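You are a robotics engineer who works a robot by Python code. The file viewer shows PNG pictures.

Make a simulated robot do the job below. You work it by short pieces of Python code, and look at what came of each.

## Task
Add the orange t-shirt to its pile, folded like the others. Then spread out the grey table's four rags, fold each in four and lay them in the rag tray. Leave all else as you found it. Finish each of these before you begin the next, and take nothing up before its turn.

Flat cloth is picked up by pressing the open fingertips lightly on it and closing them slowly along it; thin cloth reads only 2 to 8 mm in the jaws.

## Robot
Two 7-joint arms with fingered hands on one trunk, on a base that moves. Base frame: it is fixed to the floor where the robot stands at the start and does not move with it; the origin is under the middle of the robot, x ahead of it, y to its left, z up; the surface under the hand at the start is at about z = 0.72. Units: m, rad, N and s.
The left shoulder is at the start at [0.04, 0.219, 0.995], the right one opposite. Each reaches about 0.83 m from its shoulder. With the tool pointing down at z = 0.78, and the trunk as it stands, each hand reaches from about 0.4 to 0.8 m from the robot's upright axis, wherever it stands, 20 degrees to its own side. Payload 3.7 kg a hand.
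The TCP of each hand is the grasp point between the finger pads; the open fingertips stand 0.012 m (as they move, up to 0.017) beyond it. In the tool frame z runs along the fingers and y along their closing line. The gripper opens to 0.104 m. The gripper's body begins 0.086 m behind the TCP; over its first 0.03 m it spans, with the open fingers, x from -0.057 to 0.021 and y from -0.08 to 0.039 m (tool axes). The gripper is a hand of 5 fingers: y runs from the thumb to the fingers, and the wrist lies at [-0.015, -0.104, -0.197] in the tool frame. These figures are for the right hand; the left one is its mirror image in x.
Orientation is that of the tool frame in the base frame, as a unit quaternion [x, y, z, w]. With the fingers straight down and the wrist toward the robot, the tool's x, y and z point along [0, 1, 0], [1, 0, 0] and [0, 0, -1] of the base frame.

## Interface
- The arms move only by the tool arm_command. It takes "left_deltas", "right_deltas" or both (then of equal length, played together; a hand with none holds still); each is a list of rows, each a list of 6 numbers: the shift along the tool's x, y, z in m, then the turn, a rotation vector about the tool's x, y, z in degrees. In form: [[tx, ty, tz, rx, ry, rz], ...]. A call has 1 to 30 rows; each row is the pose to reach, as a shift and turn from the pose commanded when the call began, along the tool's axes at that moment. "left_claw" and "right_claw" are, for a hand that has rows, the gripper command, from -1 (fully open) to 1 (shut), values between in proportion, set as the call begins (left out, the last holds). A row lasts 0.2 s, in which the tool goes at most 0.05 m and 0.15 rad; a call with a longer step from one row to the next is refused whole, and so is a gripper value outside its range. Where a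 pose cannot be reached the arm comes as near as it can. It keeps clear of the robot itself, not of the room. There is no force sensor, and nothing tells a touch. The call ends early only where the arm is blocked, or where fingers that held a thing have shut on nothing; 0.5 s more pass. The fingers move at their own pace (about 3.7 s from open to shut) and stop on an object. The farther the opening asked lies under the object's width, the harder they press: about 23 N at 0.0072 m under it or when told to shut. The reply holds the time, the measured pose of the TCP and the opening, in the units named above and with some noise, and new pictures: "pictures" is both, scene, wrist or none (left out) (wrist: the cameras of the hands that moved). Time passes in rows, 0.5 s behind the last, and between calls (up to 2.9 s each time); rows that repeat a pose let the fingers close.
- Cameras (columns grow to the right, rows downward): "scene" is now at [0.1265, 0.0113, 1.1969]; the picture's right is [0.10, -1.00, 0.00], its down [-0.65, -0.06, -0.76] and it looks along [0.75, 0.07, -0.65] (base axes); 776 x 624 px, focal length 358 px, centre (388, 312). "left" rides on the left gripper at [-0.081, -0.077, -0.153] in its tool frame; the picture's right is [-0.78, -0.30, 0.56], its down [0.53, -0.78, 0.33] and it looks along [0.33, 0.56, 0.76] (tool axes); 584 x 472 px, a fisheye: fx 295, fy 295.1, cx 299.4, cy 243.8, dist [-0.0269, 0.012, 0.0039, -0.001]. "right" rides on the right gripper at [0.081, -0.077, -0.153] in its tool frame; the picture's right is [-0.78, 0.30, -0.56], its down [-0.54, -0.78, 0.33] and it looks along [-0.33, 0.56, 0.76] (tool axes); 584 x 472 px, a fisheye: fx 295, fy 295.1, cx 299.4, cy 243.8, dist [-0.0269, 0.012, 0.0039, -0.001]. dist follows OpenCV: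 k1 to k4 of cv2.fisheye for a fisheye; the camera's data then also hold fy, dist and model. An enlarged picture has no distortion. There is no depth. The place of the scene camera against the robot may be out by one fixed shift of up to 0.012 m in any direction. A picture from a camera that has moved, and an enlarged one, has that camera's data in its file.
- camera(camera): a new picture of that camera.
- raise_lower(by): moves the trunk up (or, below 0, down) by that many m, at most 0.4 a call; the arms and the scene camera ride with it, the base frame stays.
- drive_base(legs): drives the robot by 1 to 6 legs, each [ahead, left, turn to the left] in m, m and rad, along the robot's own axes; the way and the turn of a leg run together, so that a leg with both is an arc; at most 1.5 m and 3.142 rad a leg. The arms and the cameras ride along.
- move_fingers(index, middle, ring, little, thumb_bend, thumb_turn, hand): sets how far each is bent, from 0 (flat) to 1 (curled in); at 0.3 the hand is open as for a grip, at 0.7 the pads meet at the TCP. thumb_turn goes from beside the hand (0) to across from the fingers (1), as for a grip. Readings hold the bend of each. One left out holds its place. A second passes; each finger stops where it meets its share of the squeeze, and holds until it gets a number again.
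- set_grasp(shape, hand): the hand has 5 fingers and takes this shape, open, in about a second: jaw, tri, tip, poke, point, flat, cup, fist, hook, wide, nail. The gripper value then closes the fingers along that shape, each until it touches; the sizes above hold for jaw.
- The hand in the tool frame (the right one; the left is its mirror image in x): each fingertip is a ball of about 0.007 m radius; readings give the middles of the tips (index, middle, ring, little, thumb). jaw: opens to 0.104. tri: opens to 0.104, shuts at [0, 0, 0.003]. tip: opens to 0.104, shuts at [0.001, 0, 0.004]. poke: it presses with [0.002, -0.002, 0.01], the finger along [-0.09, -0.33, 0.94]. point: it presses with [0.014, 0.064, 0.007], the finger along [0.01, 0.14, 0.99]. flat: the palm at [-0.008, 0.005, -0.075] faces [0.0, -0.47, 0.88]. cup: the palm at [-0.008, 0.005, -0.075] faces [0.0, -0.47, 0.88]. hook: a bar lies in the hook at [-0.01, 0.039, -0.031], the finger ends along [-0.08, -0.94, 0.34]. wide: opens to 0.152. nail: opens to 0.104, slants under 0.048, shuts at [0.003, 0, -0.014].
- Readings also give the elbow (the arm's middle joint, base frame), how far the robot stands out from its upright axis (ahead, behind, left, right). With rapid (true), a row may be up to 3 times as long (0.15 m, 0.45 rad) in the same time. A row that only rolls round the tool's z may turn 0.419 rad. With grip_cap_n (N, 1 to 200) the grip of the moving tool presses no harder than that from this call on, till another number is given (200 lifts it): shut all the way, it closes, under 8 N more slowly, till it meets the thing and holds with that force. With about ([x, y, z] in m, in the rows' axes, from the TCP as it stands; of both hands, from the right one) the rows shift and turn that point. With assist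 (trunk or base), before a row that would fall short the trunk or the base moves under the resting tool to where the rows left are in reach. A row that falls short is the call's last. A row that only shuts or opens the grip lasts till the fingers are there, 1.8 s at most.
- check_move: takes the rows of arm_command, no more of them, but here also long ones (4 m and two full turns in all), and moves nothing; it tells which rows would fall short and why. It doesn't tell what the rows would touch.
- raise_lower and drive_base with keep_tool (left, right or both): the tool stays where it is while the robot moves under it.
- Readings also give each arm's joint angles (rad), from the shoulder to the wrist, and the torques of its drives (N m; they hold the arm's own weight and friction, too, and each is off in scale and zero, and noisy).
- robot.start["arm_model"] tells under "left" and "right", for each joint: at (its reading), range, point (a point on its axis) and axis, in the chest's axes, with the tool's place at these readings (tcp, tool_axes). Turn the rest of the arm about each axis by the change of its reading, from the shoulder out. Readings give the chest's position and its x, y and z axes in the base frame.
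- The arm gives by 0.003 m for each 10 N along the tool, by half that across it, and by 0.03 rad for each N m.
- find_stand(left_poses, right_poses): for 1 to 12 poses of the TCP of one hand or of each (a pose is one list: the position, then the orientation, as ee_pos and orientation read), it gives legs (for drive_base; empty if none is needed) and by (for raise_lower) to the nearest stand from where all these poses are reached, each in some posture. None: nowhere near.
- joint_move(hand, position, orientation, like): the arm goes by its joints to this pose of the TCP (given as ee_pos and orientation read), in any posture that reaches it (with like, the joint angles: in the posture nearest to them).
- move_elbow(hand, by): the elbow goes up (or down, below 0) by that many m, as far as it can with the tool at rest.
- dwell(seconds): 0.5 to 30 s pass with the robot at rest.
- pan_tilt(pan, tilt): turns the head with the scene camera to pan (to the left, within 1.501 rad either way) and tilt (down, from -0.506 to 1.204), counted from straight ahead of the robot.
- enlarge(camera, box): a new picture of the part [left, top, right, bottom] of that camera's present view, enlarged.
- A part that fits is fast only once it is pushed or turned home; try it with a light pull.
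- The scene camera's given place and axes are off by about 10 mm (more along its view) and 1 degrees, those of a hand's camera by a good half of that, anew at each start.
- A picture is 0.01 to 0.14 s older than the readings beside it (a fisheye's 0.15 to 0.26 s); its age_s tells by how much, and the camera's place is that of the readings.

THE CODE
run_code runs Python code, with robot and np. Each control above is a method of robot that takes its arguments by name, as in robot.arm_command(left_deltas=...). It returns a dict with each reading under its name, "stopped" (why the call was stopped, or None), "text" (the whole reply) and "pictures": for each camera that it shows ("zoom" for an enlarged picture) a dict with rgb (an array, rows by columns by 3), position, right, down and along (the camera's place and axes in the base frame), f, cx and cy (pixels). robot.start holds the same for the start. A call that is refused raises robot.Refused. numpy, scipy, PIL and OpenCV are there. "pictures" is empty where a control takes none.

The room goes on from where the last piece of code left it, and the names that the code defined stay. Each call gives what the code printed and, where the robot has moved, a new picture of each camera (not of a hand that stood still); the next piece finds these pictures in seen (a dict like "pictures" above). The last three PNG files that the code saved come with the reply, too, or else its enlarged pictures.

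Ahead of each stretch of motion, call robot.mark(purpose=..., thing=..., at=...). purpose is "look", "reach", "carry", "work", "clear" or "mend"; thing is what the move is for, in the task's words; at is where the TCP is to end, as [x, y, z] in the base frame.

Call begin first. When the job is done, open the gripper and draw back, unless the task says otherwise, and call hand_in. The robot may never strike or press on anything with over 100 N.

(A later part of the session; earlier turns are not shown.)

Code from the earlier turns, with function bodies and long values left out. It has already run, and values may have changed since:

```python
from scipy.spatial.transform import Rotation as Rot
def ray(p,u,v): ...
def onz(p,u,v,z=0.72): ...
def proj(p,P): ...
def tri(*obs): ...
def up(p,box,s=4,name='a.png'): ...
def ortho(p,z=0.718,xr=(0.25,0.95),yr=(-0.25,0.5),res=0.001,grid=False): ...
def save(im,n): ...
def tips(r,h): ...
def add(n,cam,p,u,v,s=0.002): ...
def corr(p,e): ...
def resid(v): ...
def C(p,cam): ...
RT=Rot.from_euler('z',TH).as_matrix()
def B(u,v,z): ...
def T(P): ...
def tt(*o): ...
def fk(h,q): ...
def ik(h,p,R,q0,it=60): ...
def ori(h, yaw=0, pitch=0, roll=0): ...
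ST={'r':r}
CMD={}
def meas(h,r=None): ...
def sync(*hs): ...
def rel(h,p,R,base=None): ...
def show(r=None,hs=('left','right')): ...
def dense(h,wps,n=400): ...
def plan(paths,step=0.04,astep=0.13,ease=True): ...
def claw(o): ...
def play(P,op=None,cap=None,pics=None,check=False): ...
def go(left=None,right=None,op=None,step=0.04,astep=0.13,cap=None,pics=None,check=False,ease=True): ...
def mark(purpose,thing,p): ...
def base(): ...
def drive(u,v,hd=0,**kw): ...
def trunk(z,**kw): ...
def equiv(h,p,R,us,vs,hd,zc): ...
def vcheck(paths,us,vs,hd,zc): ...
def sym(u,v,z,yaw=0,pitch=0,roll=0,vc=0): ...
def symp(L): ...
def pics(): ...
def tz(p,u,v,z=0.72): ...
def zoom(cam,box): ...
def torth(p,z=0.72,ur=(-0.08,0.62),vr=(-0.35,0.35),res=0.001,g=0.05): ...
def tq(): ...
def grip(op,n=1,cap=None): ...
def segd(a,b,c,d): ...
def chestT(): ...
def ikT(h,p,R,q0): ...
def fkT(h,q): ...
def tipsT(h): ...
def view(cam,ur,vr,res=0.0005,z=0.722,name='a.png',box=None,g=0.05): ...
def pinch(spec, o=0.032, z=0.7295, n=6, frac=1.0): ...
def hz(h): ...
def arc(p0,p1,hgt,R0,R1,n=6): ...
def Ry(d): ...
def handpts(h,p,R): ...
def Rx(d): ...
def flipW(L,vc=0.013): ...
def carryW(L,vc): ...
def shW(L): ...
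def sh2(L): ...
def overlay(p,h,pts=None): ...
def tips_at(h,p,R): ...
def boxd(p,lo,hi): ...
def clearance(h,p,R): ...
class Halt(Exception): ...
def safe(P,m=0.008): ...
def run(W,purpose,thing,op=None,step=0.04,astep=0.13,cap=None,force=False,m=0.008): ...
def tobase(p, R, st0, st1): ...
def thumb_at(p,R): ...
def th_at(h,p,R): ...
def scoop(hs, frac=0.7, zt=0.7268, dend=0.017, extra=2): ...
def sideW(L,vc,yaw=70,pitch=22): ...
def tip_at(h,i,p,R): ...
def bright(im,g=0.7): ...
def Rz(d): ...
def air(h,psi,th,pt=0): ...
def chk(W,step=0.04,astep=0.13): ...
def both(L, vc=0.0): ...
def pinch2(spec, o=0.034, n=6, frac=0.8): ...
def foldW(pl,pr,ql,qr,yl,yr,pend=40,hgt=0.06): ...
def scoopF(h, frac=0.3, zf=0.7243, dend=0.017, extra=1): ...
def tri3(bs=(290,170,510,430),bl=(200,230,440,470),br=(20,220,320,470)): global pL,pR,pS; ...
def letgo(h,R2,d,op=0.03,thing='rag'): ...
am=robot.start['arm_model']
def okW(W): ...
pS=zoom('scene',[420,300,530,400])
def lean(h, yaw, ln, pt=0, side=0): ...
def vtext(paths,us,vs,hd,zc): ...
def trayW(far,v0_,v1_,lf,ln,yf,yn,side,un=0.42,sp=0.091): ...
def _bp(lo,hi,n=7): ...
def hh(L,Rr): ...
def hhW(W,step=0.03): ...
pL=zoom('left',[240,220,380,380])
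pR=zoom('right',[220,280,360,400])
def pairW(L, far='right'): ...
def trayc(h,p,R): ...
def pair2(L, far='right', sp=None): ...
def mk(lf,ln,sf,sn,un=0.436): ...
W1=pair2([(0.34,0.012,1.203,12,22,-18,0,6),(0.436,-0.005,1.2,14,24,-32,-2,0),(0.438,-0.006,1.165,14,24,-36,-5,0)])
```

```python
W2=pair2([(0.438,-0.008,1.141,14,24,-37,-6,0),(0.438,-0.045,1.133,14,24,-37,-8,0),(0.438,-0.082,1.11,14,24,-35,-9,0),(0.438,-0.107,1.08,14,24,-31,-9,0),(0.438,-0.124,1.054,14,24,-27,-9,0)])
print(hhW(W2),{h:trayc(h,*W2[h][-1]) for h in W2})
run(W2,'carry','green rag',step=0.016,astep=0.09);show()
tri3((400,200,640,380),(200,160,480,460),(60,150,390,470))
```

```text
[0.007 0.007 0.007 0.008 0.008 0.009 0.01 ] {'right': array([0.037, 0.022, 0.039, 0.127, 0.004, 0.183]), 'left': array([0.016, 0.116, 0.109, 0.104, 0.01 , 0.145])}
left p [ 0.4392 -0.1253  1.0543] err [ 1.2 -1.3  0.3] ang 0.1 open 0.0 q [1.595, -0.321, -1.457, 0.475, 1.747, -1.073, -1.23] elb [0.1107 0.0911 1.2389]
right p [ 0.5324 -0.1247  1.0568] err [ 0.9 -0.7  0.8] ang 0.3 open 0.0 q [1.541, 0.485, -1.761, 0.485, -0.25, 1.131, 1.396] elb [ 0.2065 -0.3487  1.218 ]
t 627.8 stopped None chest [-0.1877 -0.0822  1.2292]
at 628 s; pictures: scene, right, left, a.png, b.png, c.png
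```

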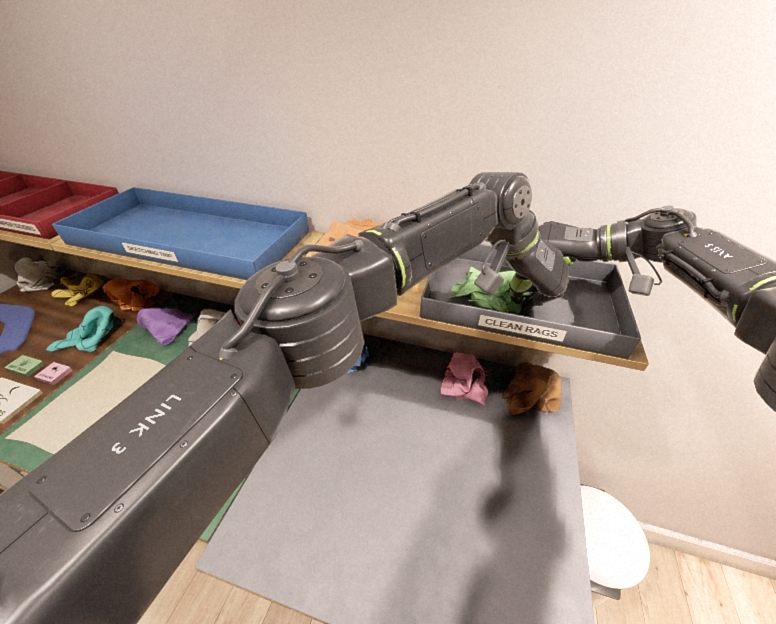

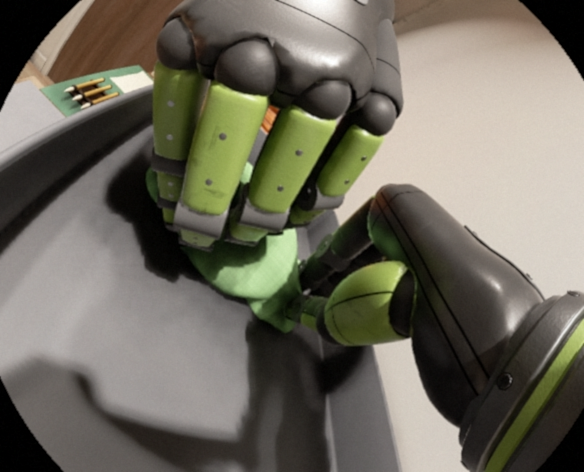

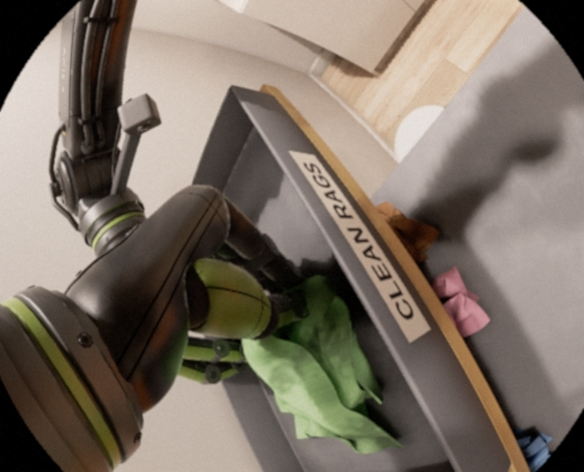

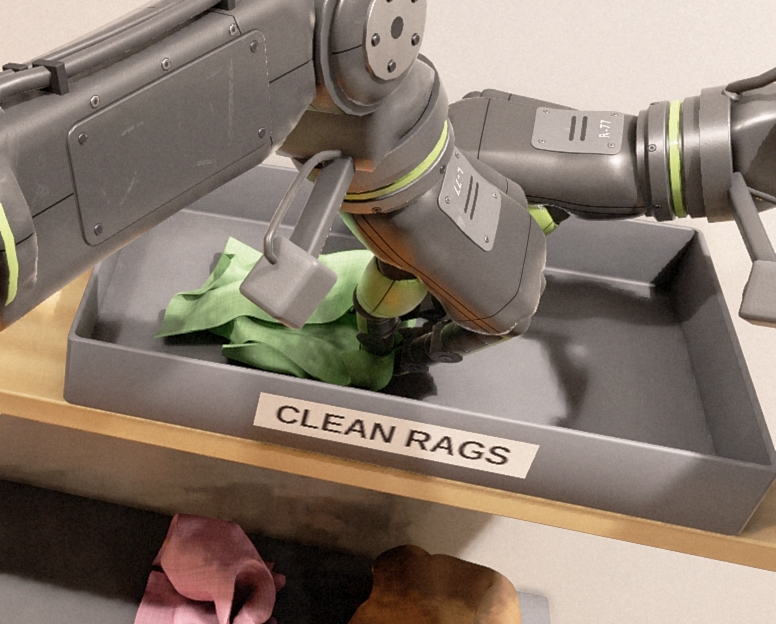

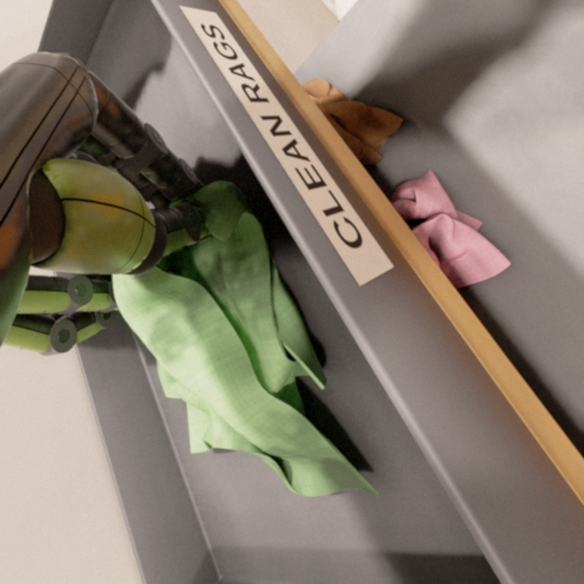

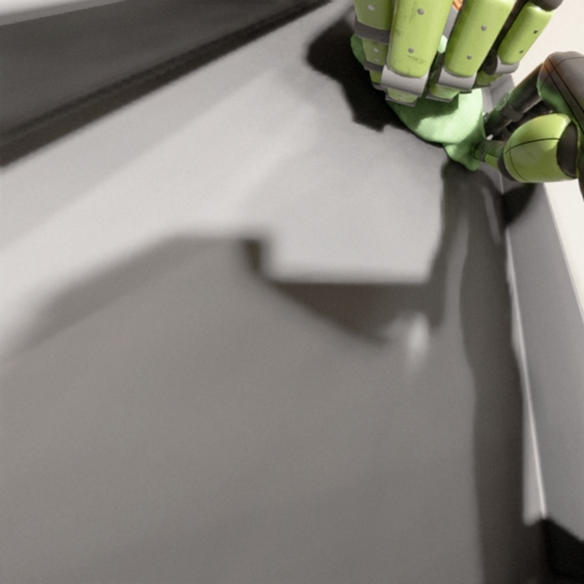

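```python
Lr=[(0.438,-0.124,1.054,14,24,-27,-9,0),(0.438,-0.126,1.054,14,24,-26,-8,0),(0.438,-0.13,1.055,14,24,-24,-6,0),(0.438,-0.137,1.056,14,24,-22,-3,0),(0.438,-0.146,1.06,14,24,-20,0,0),(0.438,-0.152,1.075,14,24,-19,2,0),(0.434,-0.15,1.10,14,24,-19,4,0),(0.428,-0.146,1.115,14,24,-19,5,0)]
P=pair2(Lr)
play(P,check=True);print([round(float(hh(a,b)),3) for a,b in zip(P['left'],P['right'])])
rr=robot.check_move(**{h+'_deltas':[rel(h,*x) for x in P[h]] for h in P})
if 'every row' in rr['text']:
    mark('clear','green rag',P['right'][-1][0]);play(P,{'left':0.028,'right':0.028});show()
    tri3((400,200,640,380),(200,160,480,470),(60,150,390,470))
```

```text
8 rows: every row is in reach
left fingertips at the last pose, as now bent (base frame): [[0.721, -0.067, 1.111], [0.734, -0.068, 1.116], [0.747, -0.063, 1.126], [0.755, -0.065, 1.144], [0.726, -0.055, 1.113]]
right fingertips at the last pose, as now bent (base frame): [[0.812, -0.061, 1.115], [0.826, -0.073, 1.119], [0.84, -0.076, 1.124], [0.852, -0.08, 1.139], [0.816, -0.076, 1.114]]
[0.01, 0.01, 0.01, 0.009, 0.009, 0.009, 0.008, 0.008]
left p [ 0.4265 -0.1449  1.1161] err [-1.5  1.1  1.1] ang 0.2 open 0.0272 q [1.648, -0.164, -1.442, 0.724, 1.936, -0.962, -1.133] elb [0.1139 0.1404 1.2569]
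right p [ 0.5195 -0.144   1.1185] err [-2.   2.   1.5] ang 0.4 open 0.0278 q [1.745, 0.578, -1.871, 0.696, -0.382, 1.098, 1.588] elb [ 0.1956 -0.3788  1.2718]
t 631.3 stopped None chest [-0.1877 -0.0822  1.2296]
at 631 s; pictures: scene, right, left, a.png, b.png, c.png
```

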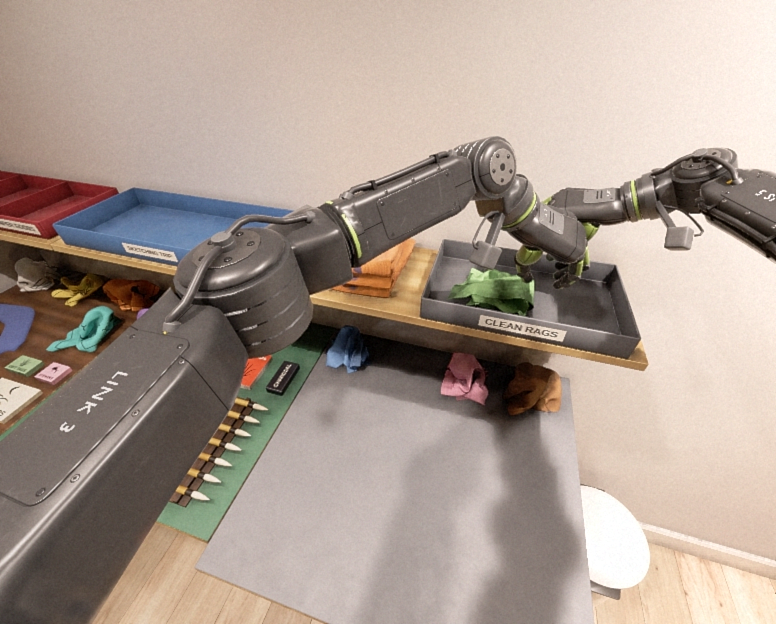

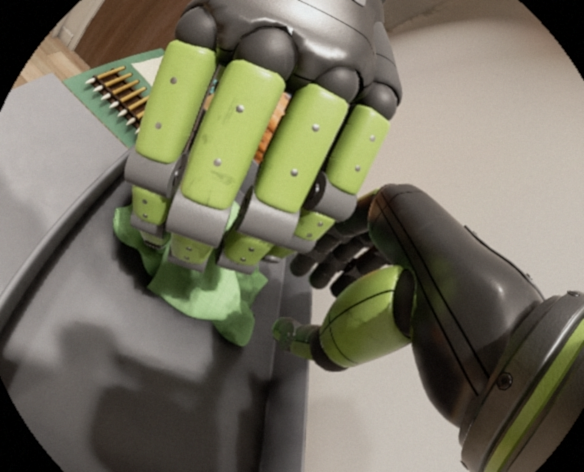

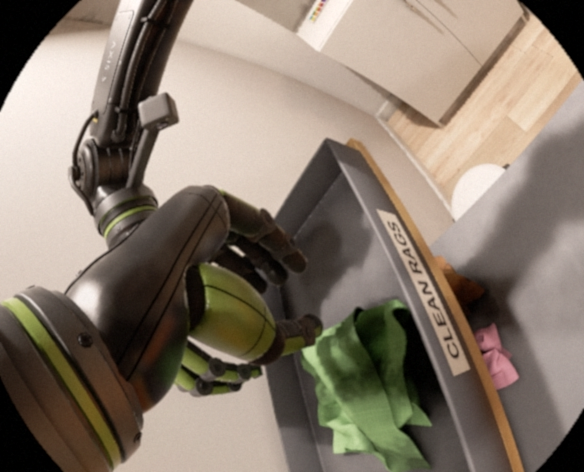

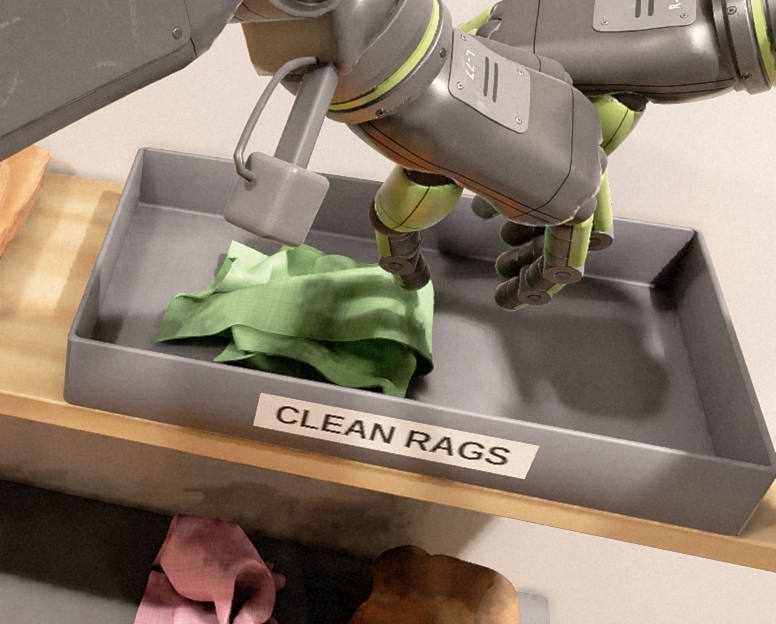

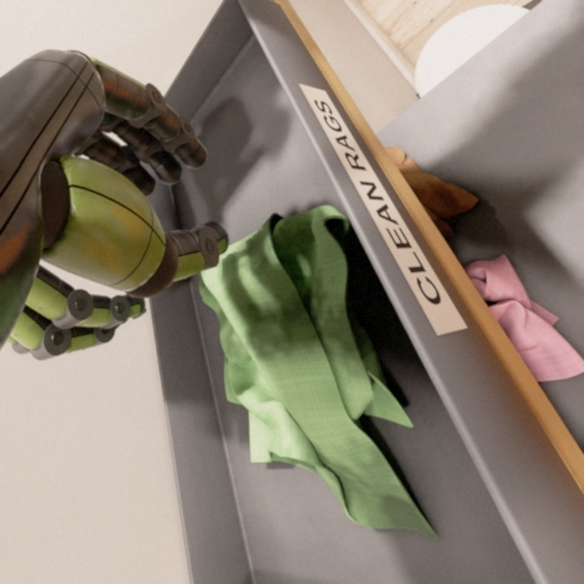

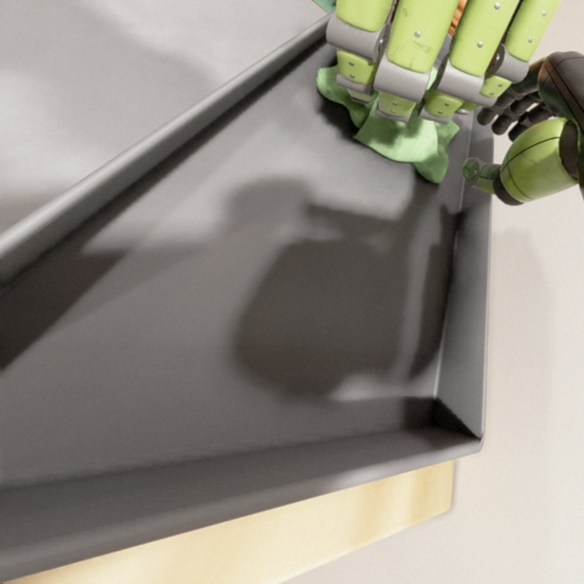

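```python
view('scene',(0.38,0.60),(-0.2,0.05),res=0.0003,z=1.04,name='a.png');
view('left',(0.38,0.60),(-0.2,0.05),res=0.0003,z=1.04,name='b.png');
print('L tip',tt((pS,154,341),(pL,438,536)))
print('A/R',tt((pS,213,359),(pL,413,427)))
print('crease c',tt((pS,232,240),(pL,250,462)))
print('fold near',tt((pS,405,397),(pL,345,210)))
print('top fold near',tt((pS,432,372),(pL,275,213)))
```

```text
L tip (array([ 0.4343, -0.0039,  1.0394]), array([0.0014, 0.0014]))
A/R (array([ 0.4154, -0.0377,  1.05  ]), array([0.0015, 0.0015]))
crease c (array([ 0.5476, -0.0326,  1.0394]), array([0.0015, 0.0015]))
fold near (array([ 0.392 , -0.1253,  1.064 ]), array([0.0057, 0.0057]))
top fold near (array([ 0.4461, -0.1489,  1.0457]), array([0.0008, 0.0008]))
at 631 s; pictures: a.png, b.png
```

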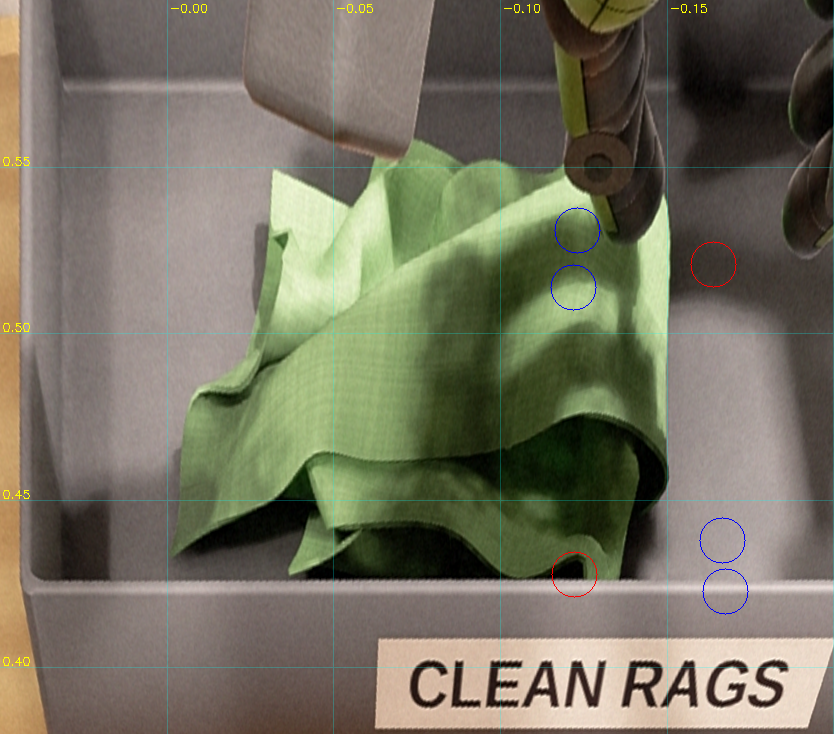

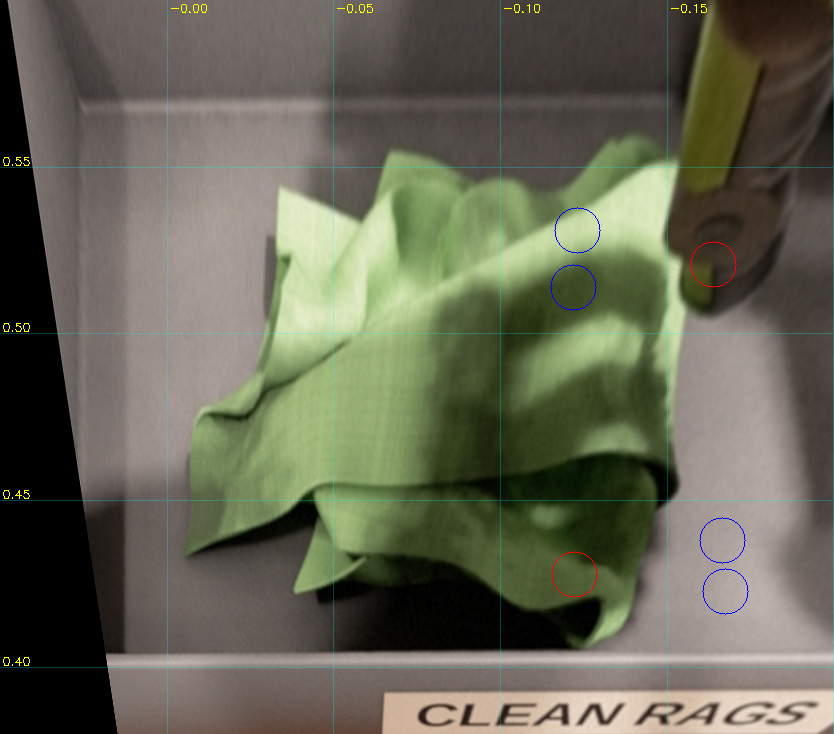

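```python
Rp=lean('right',86,10,-1)
pp=tip_at('right',0,(0.497,-0.134,1.045),Rp)
W={'left':[((0.36,-0.09,1.135),lean('left',80,22,4)),((0.29,0.0,1.13),lean('left',62,16,6)),((0.25,0.07,1.12),lean('left',45,10,8))],
   'right':[((0.516,-0.152,1.115),lean('right',89,13,12)),(pp+[0,0,0.035],Rp),(pp,Rp)]}
print(hhW(W),trayc('right',pp,Rp))
run(W,'work','green rag',step=0.03,astep=0.11);show()
pS=zoom('scene',[400,200,640,380]);save(bright(pS['rgb']),'a.png')
pR=zoom('right',[100,170,400,440]);save(bright(pR['rgb']),'c.png')
```

```text
[0.018 0.038 0.056 0.071 0.084 0.102 0.127 0.158 0.193 0.21 ] [0.081 0.041 0.073 0.139 0.013 0.196]
left p [0.2472 0.0725 1.1212] err [-2.8  2.5  1.2] ang 0.2 open 0.0272 q [1.836, 0.86, -1.686, 2.093, 1.372, -0.707, 0.347] elb [-0.0438  0.4107  1.286 ]
right p [ 0.4982 -0.1536  1.0515] err [-3.1  2.1  1.9] ang 0.4 open 0.0278 q [1.826, 0.515, -2.147, 0.834, -0.532, 0.998, 1.801] elb [ 0.1968 -0.3629  1.291 ]
t 633.8 stopped None chest [-0.1896 -0.0808  1.2293]
at 634 s; pictures: scene, right, left, a.png, c.png
```

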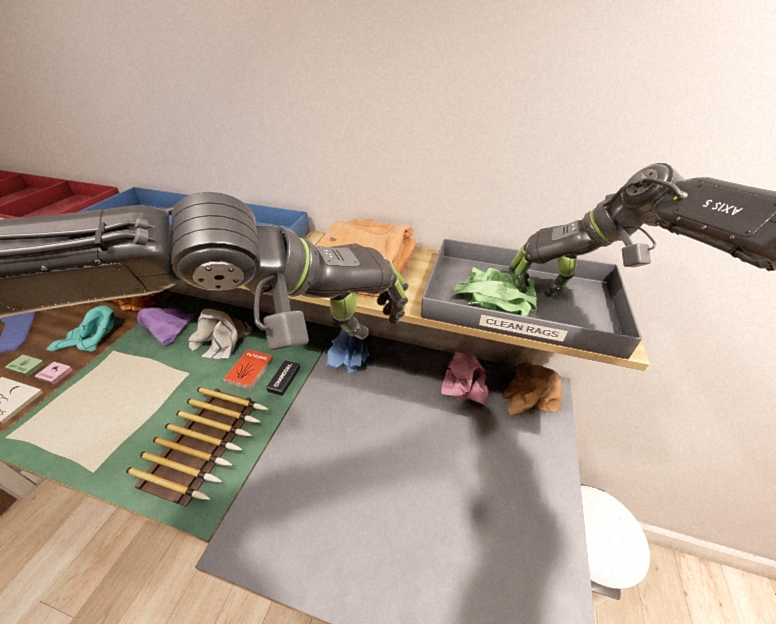

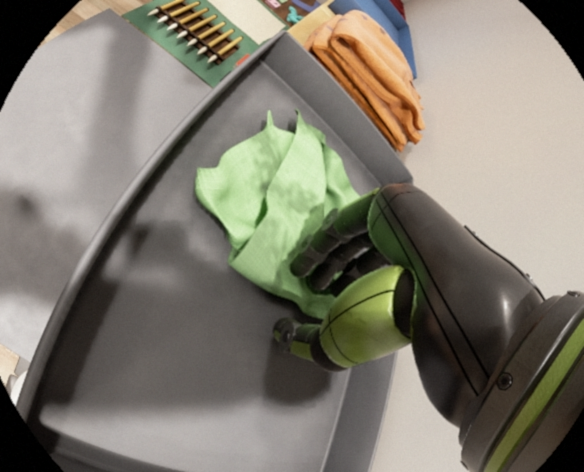

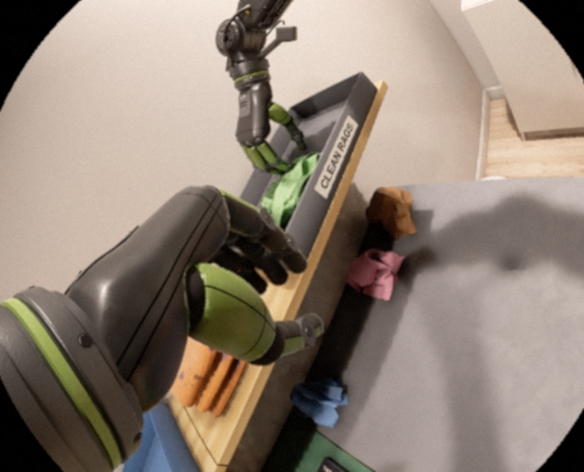

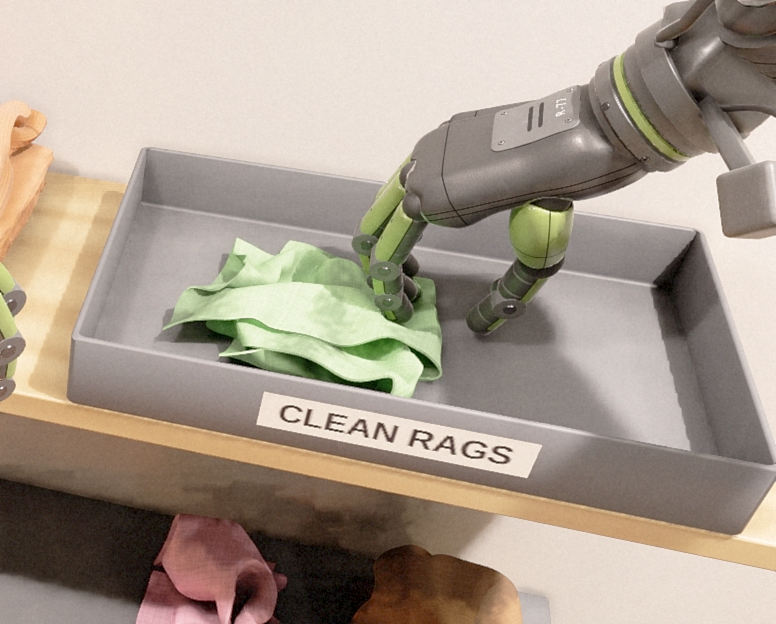

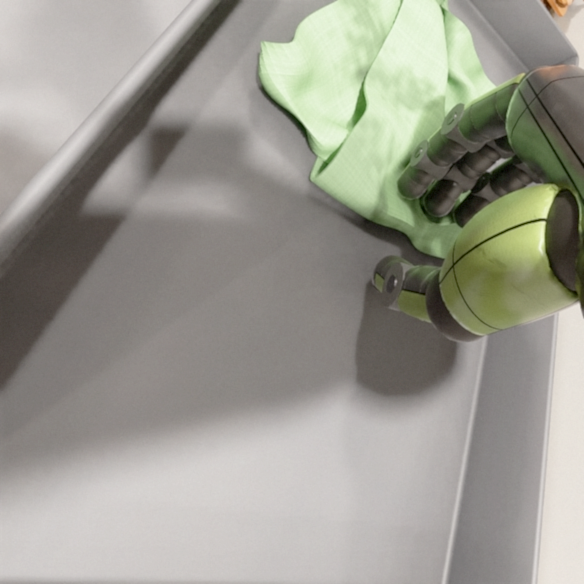

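```python
sync()
Rp=lean('right',86,3,-1)
pp=tip_at('right',0,(0.43,-0.127,1.0425),Rp);print(trayc('right',pp,Rp))
p0=CMD['right'][0]
W={'right':[(p0+[-0.005,0,0.022],CMD['right'][1]),(pp+[0.004,0,0.035],Rp),(pp,Rp)]}
run(W,'work','green rag',step=0.02);show(hs=('right',))
pS=zoom('scene',[400,200,640,380]);save(bright(pS['rgb']),'a.png')
W={'right':[(pp+[0,-0.003,0.05],Rp),((0.36,-0.17,1.125),lean('right',72,6,4)),((0.27,-0.17,1.12),lean('right',55,6,6))]}
run(W,'clear','green rag',step=0.035);show(hs=('right',))
pS=zoom('scene',[400,220,600,360]);save(bright(pS['rgb']),'b.png')
pR=zoom('right',[150,60,420,300]);save(bright(pR['rgb']),'c.png')
```

```text
[0.023 0.1   0.079 0.132 0.011 0.189]
right p [ 0.4352 -0.1486  1.048 ] err [0.3 0.2 1.5] ang 0.3 open 0.0256 q [1.918, 0.623, -2.196, 1.138, -0.562, 0.951, 1.977] elb [ 0.1812 -0.3976  1.31  ]
t 635.9 stopped None chest [-0.1896 -0.0809  1.2293]
NOT RUN 8 right hand would fall short: row 8 (row 8: joint 6, 7 at its end (1 is at the shoulder); short by 0.013 m and 0.035 rad; another posture of the arm reaches the last pose; with assist the robot looks for a place from which the rows are in reach)
right 
Traceback (most recent call last):
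  File "code270", line 9, in <module>
    run(W,'clear','green rag',step=0.035);show(hs=('right',))
    ~~~^^^^^^^^^^^^^^^^^^^^^^^^^^^^^^^^^^
  File "code92", line 30, in run
    print('NOT RUN',n,rr['text'].split('fingertips')[0]);raise Halt('reach')
                                                         ^^^^^^^^^^^^^^^^^^^
Halt: reach
at 636 s; pictures: scene, right, a.png
```

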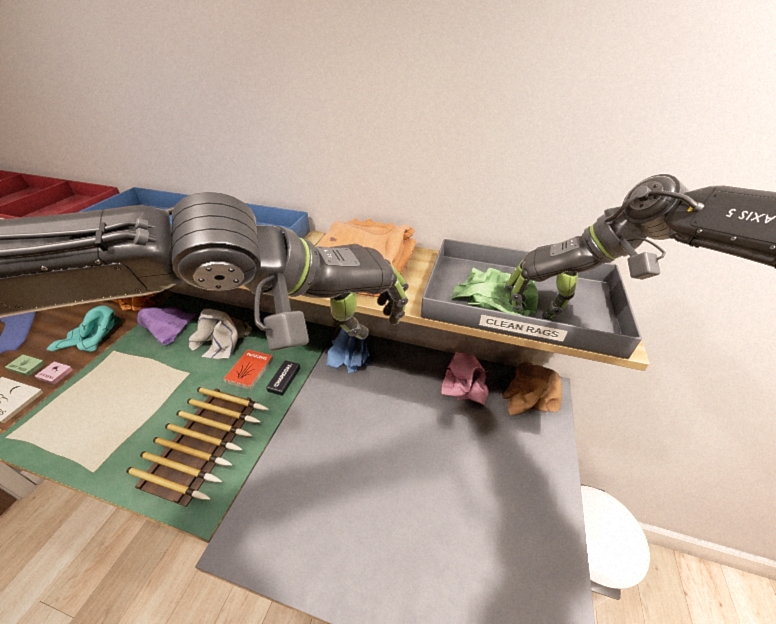

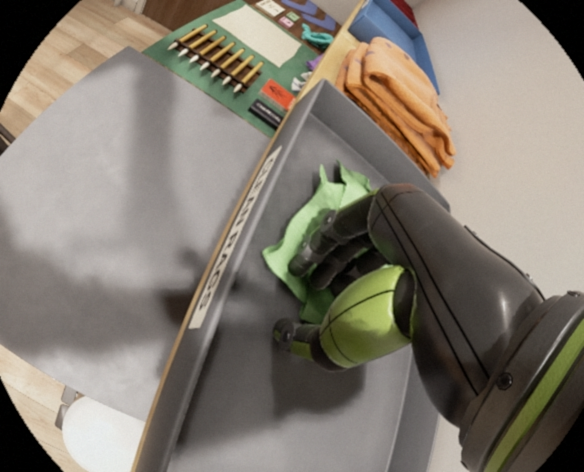

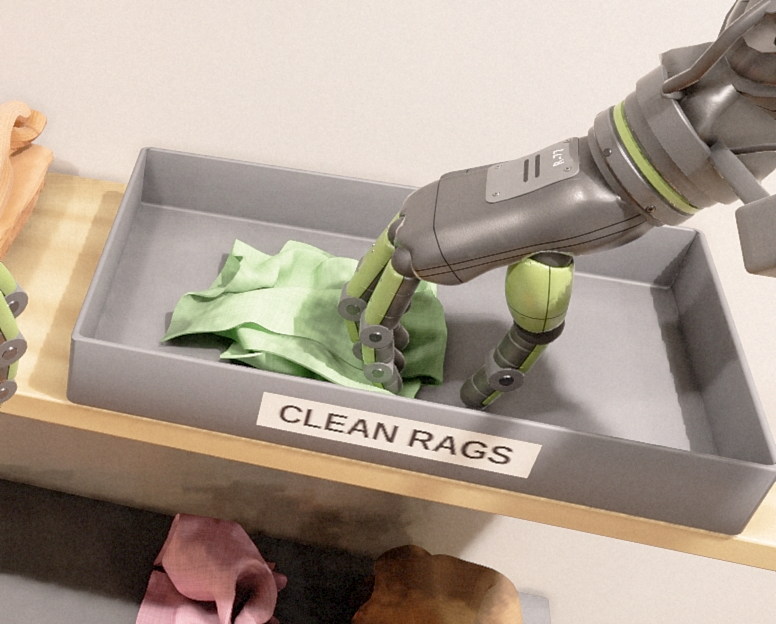

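```python
W={'right':[(pp+[0,-0.003,0.05],Rp),((0.36,-0.16,1.122),lean('right',88,4,8)),((0.275,-0.15,1.115),lean('right',90,2,20))]}
run(W,'clear','green rag',step=0.035);show(hs=('right',))
pS=zoom('scene',[400,220,600,360]);save(bright(pS['rgb']),'b.png')
pL=zoom('left',[230,100,380,260]);save(bright(pL['rgb']),'c.png')
# forward kinematics from the told arm model
def FK(h,q):
    m=am[h];R=np.eye(3);t=np.zeros(3);pts=[]
    for a,p,q0,qi in zip(m['axis'],m['point'],m['at'],q):
        a=R@np.array(a);p=R@np.array(p)+t;pts.append(p)
        D=Rot.from_rotvec(a/np.linalg.norm(a)*(qi-q0)).as_matrix();R=D@R;t=D@(t-p)+p
    return R@np.array(m['tcp'])+t,R@np.array(m['tool_axes']).T,np.array(pts)
def chestT(st=None):
    if st is None: return T(np.array(ST['r']['chest position'])),RT.T@np.array(ST['r']['chest axes']).T
    return np.array([st[0]+0.003,st[1],st[3]]),Rz(st[2])
def FKt(h,q,st=None):
    c,A=chestT(st);p,R,pts=FK(h,q);return c+A@p,A@R,c+pts@A.T
from scipy.optimize import least_squares
def IK(h,p,R,q0,st=None,w=0.02):
    lo,hi=np.array(am[h]['range']).T
    def f(q):
        a,b,_=FKt(h,q,st);return np.r_[(a-p)*10,Rot.from_matrix(R.T@b).as_rotvec(),w*(q-q0)]
    s=least_squares(f,np.clip(q0,lo+1e-3,hi-1e-3),bounds=(lo,hi));return s.x,np.abs(s.fun[:6]).max()
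for h in('left','right'):
    a,b,pts=FKt(h,ST['r'][h+'_joint angles']);print(h,a,meas(h)[0],np.degrees(Rot.from_matrix(b.T@meas(h)[1]).magnitude()),pts[3])
```

```text
right p [ 0.2775 -0.151   1.1141] err [ 2.5 -1.  -0.9] ang 0.3 open 0.0262 q [2.14, 1.131, -2.168, 1.88, -0.517, 0.75, 2.007] elb [ 0.0864 -0.5297  1.3019]
t 638.8 stopped None chest [-0.1898 -0.0815  1.2297]
left [0.2466 0.0705 1.1219] [0.2475 0.0717 1.1209] 0.09293534271994972 [-0.0408  0.4087  1.2864]
right [ 0.2765 -0.1521  1.1151] [ 0.2775 -0.151   1.1141] 0.0800937261398919 [ 0.0878 -0.5312  1.3008]
at 639 s; pictures: scene, right, b.png, c.png
```

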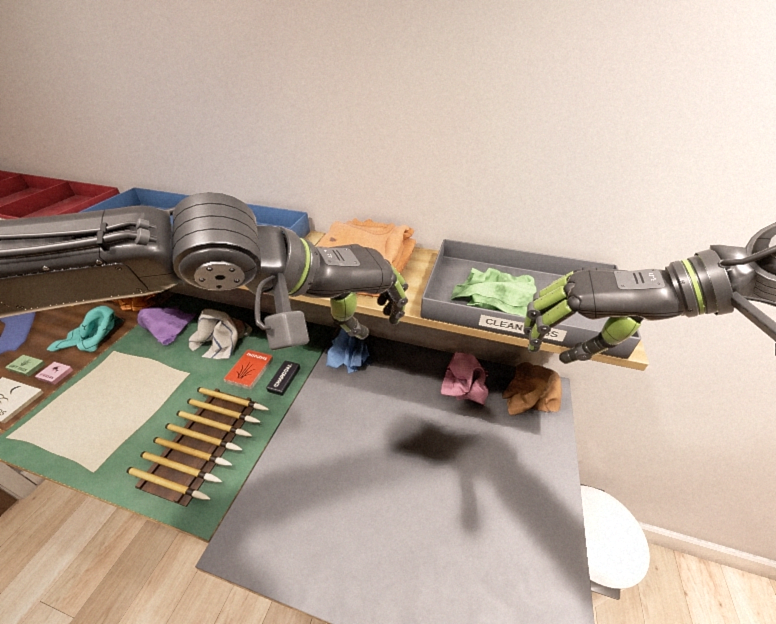

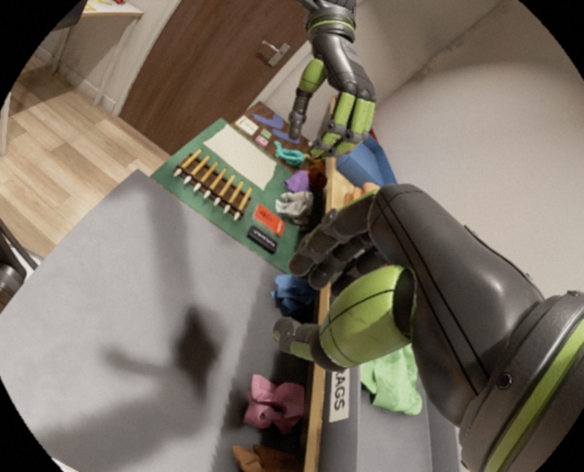

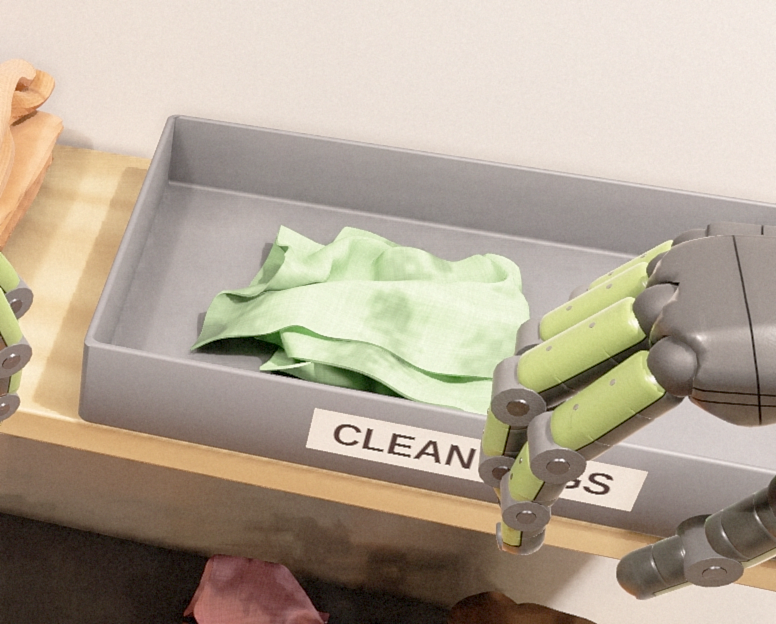

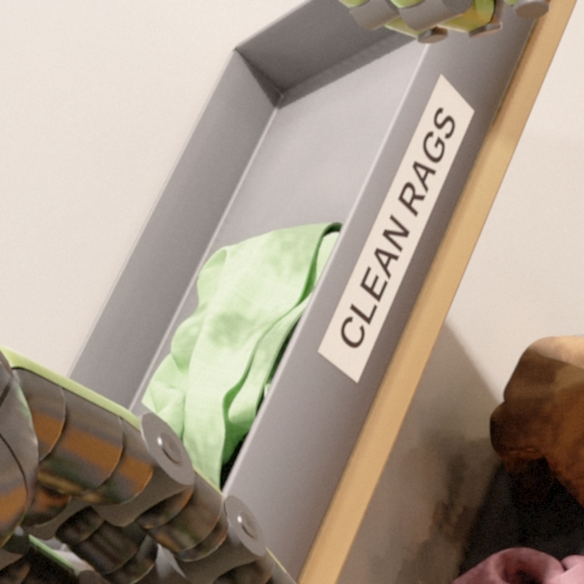

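```python
mark('reach','pink rag',(0.46,-0.12,0.732))
trunk(1.105);show()
def zat(cam,p,r,name=None,g=0.7):
    pc=C(robot.camera(camera=cam)['pictures'][cam],cam);P0=B(*p)
    c=proj(pc,P0)[0];d=np.linalg.norm(P0-np.array(pc['position']));k=r/d*pc['f']*1.15;H,Wd=pc['rgb'].shape[:2]
    z=zoom(cam,[max(0,c[0]-k),max(0,c[1]-k),min(Wd,c[0]+k),min(H,c[1]+k)])
    if name: save(bright(z['rgb'],g),name)
    return z
def look3(p,r,g=0.7):
    global pS,pL,pR
    pS=zat('scene',p,r,'a.png',g);pL=zat('left',p,r,'b.png',g);pR=zat('right',p,r,'c.png',g)
look3((0.5,-0.08,0.74),0.085)
```

```text
trunk [0.113, 0.0654, 1.1038] None
left p [0.2474 0.0719 0.9966] err [0. 0. 0.] ang 0.0 open 0.0272 q [1.854, 0.855, -1.707, 2.084, 1.384, -0.695, 0.34] elb [-0.0428  0.4096  1.164 ]
right p [ 0.2771 -0.1508  0.99  ] err [0. 0. 0.] ang 0.0 open 0.0262 q [2.157, 1.126, -2.185, 1.876, -0.503, 0.75, 1.998] elb [ 0.0863 -0.5287  1.1791]
t 640.9 stopped None chest [-0.1911 -0.0817  1.1038]
at 641 s; pictures: scene, right, left, a.png, b.png, c.png
```

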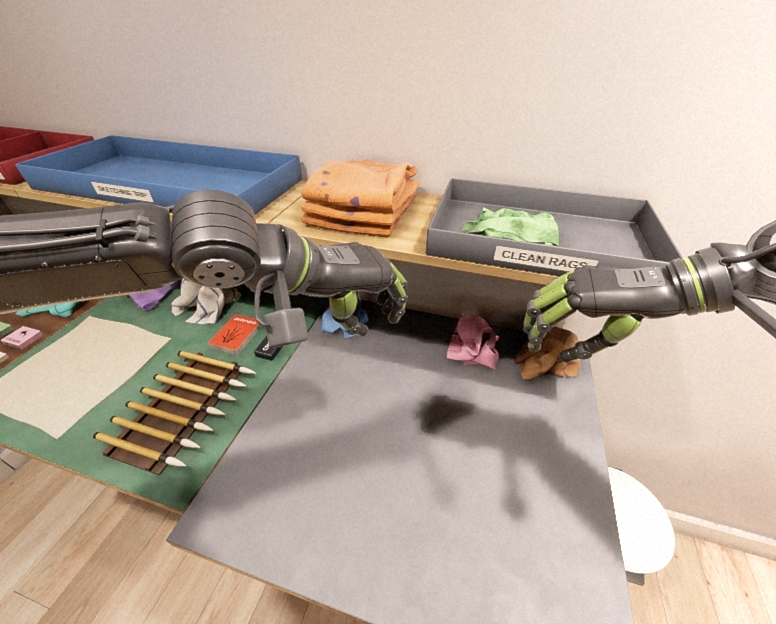

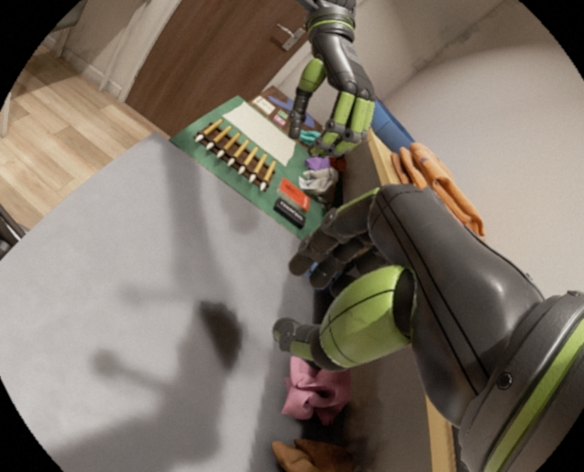

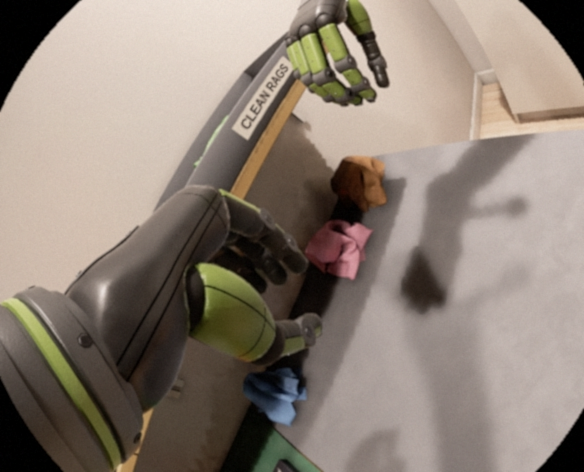

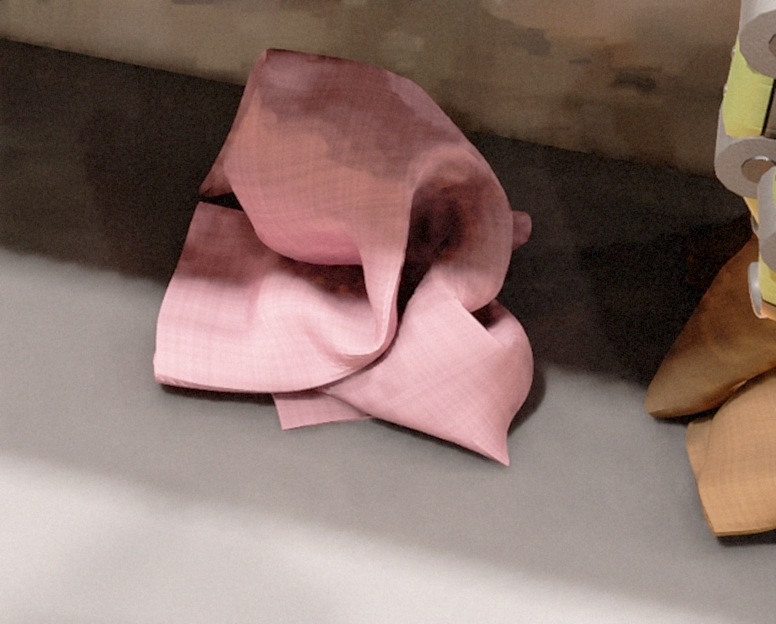

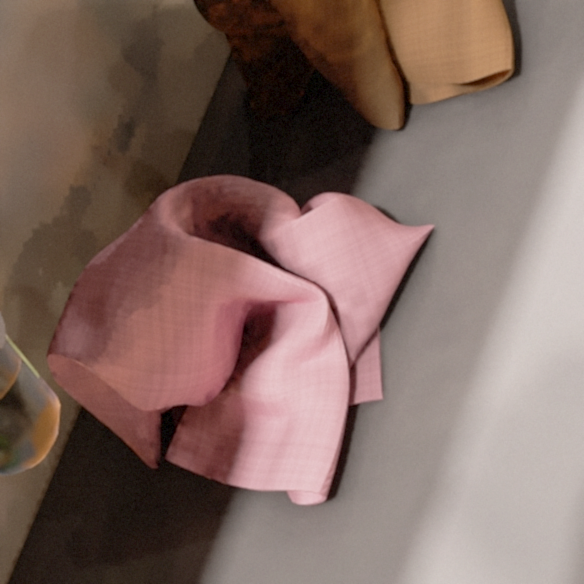

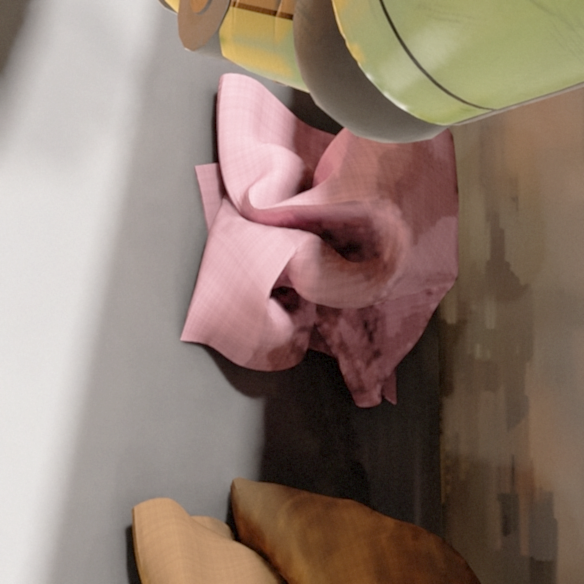

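```python
print('P1',tt((pS,508,465),(pL,435,226)),tt((pS,508,465),(pR,182,341)))
print('P2',tt((pS,282,430),(pL,383,399)),tt((pS,282,430),(pR,196,165)))
print('P3',tt((pS,200,202),(pL,167,458)))
print('P4',tt((pS,200,193),(pL,157,468)))
print('roll',tt((pS,157,378),(pL,322,501)))
print('lobe top',tt((pS,440,283),(pR,297,247)),'lobe right',tt((pS,497,337),(pR,268,300)))
look3((0.485,-0.09,0.73),0.045,0.9)
```

```text
P1 (array([ 0.4689, -0.1211,  0.7184]), array([0.0018, 0.0018])) (array([ 0.4627, -0.1204,  0.7264]), array([0.0009, 0.0009]))
P2 (array([ 0.4633, -0.056 ,  0.7178]), array([0.0018, 0.0018])) (array([ 0.4571, -0.0559,  0.7269]), array([0.0002, 0.0002]))
P3 (array([ 0.5425, -0.0182,  0.7269]), array([0.0023, 0.0023]))
P4 (array([ 0.5606, -0.017 ,  0.7139]), array([0.0024, 0.0024]))
roll (array([ 0.4716, -0.0171,  0.7187]), array([0.002, 0.002]))
lobe top (array([ 0.4815, -0.0912,  0.7713]), array([0.0029, 0.0029])) lobe right (array([ 0.476 , -0.1095,  0.7615]), array([0.002, 0.002]))
at 641 s; pictures: a.png, b.png, c.png
```

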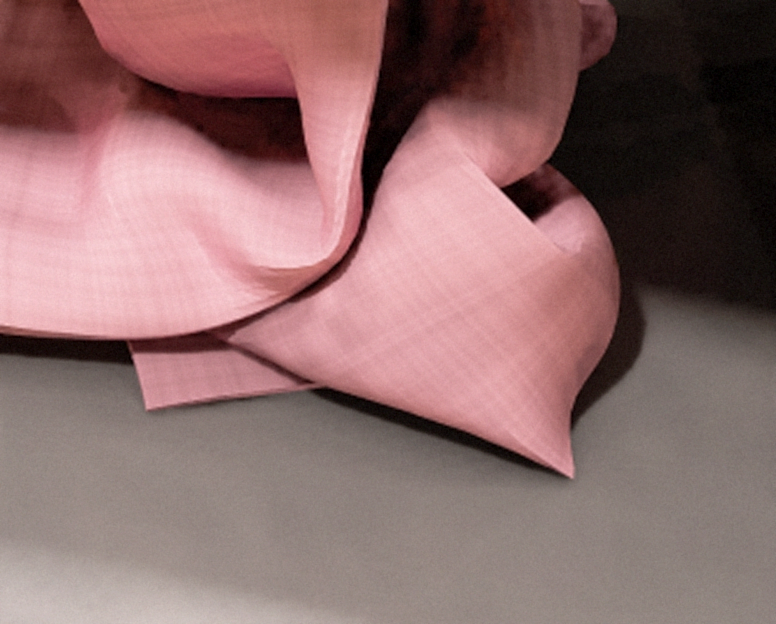

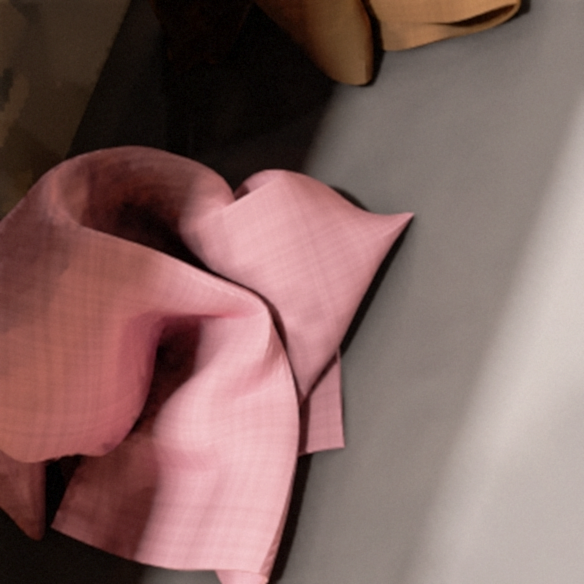

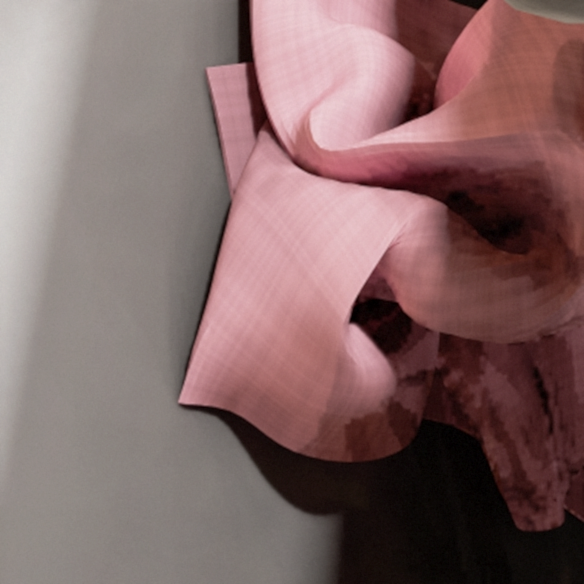

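```python
def jpath(h,q1,n=11,st=None):
    q0=np.array(ST['r'][h+'_joint angles']);o=[]
    for t in np.linspace(0,1,n):
        p,R,pts=FKt(h,q0+(q1-q0)*t,st);c=clearance(h,p,R);oth='left' if h=='right' else 'right'
        d=hh(CMD['left'],(p,R)) if h=='right' else hh((p,R),CMD['right'])
        o.append((np.round(p,3),round(min(c.values()),3),round(float(d),3),np.round(pts[3],2)))
    return o
pH,RH=np.array((0.30,-0.15,0.83)),ori('right',10,16)
q1,e=IK('right',pH,RH,np.array([1.3,0.8,-1.8,1.8,0.6,-0.6,1.2]));print(q1,e)
for x in jpath('right',q1): print(x)
```

```text
[ 1.3028  0.9287 -1.7181  2.2688  0.2691 -1.3602  1.6221] 0.00046639314571053566
(array([ 0.276, -0.152,  0.992]), np.float64(0.044), 0.105, array([ 0.09, -0.53,  1.18]))
(array([ 0.288, -0.117,  0.994]), np.float64(0.033), 0.07, array([ 0.1 , -0.53,  1.17]))
(array([ 0.302, -0.09 ,  0.995]), np.float64(0.021), 0.049, array([ 0.11, -0.52,  1.16]))
(array([ 0.315, -0.072,  0.993]), np.float64(0.01), 0.05, array([ 0.11, -0.51,  1.15]))
(array([ 0.329, -0.062,  0.985]), np.float64(-0.0), 0.059, array([ 0.12, -0.51,  1.14]))
(array([ 0.34, -0.06,  0.97]), np.float64(0.014), 0.073, array([ 0.13, -0.5 ,  1.12]))
(array([ 0.347, -0.066,  0.949]), np.float64(0.006), 0.092, array([ 0.13, -0.5 ,  1.11]))
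(array([ 0.348, -0.079,  0.922]), np.float64(0.004), 0.105, array([ 0.14, -0.49,  1.1 ]))
(array([ 0.341, -0.098,  0.892]), np.float64(0.026), 0.118, array([ 0.14, -0.49,  1.08]))
(array([ 0.325, -0.122,  0.86 ]), np.float64(0.058), 0.12, array([ 0.14, -0.48,  1.06]))
(array([ 0.3 , -0.15,  0.83]), np.float64(0.093), 0.125, array([ 0.14, -0.48,  1.05]))
at 641 s; pictures: none, as the robot has not moved
```

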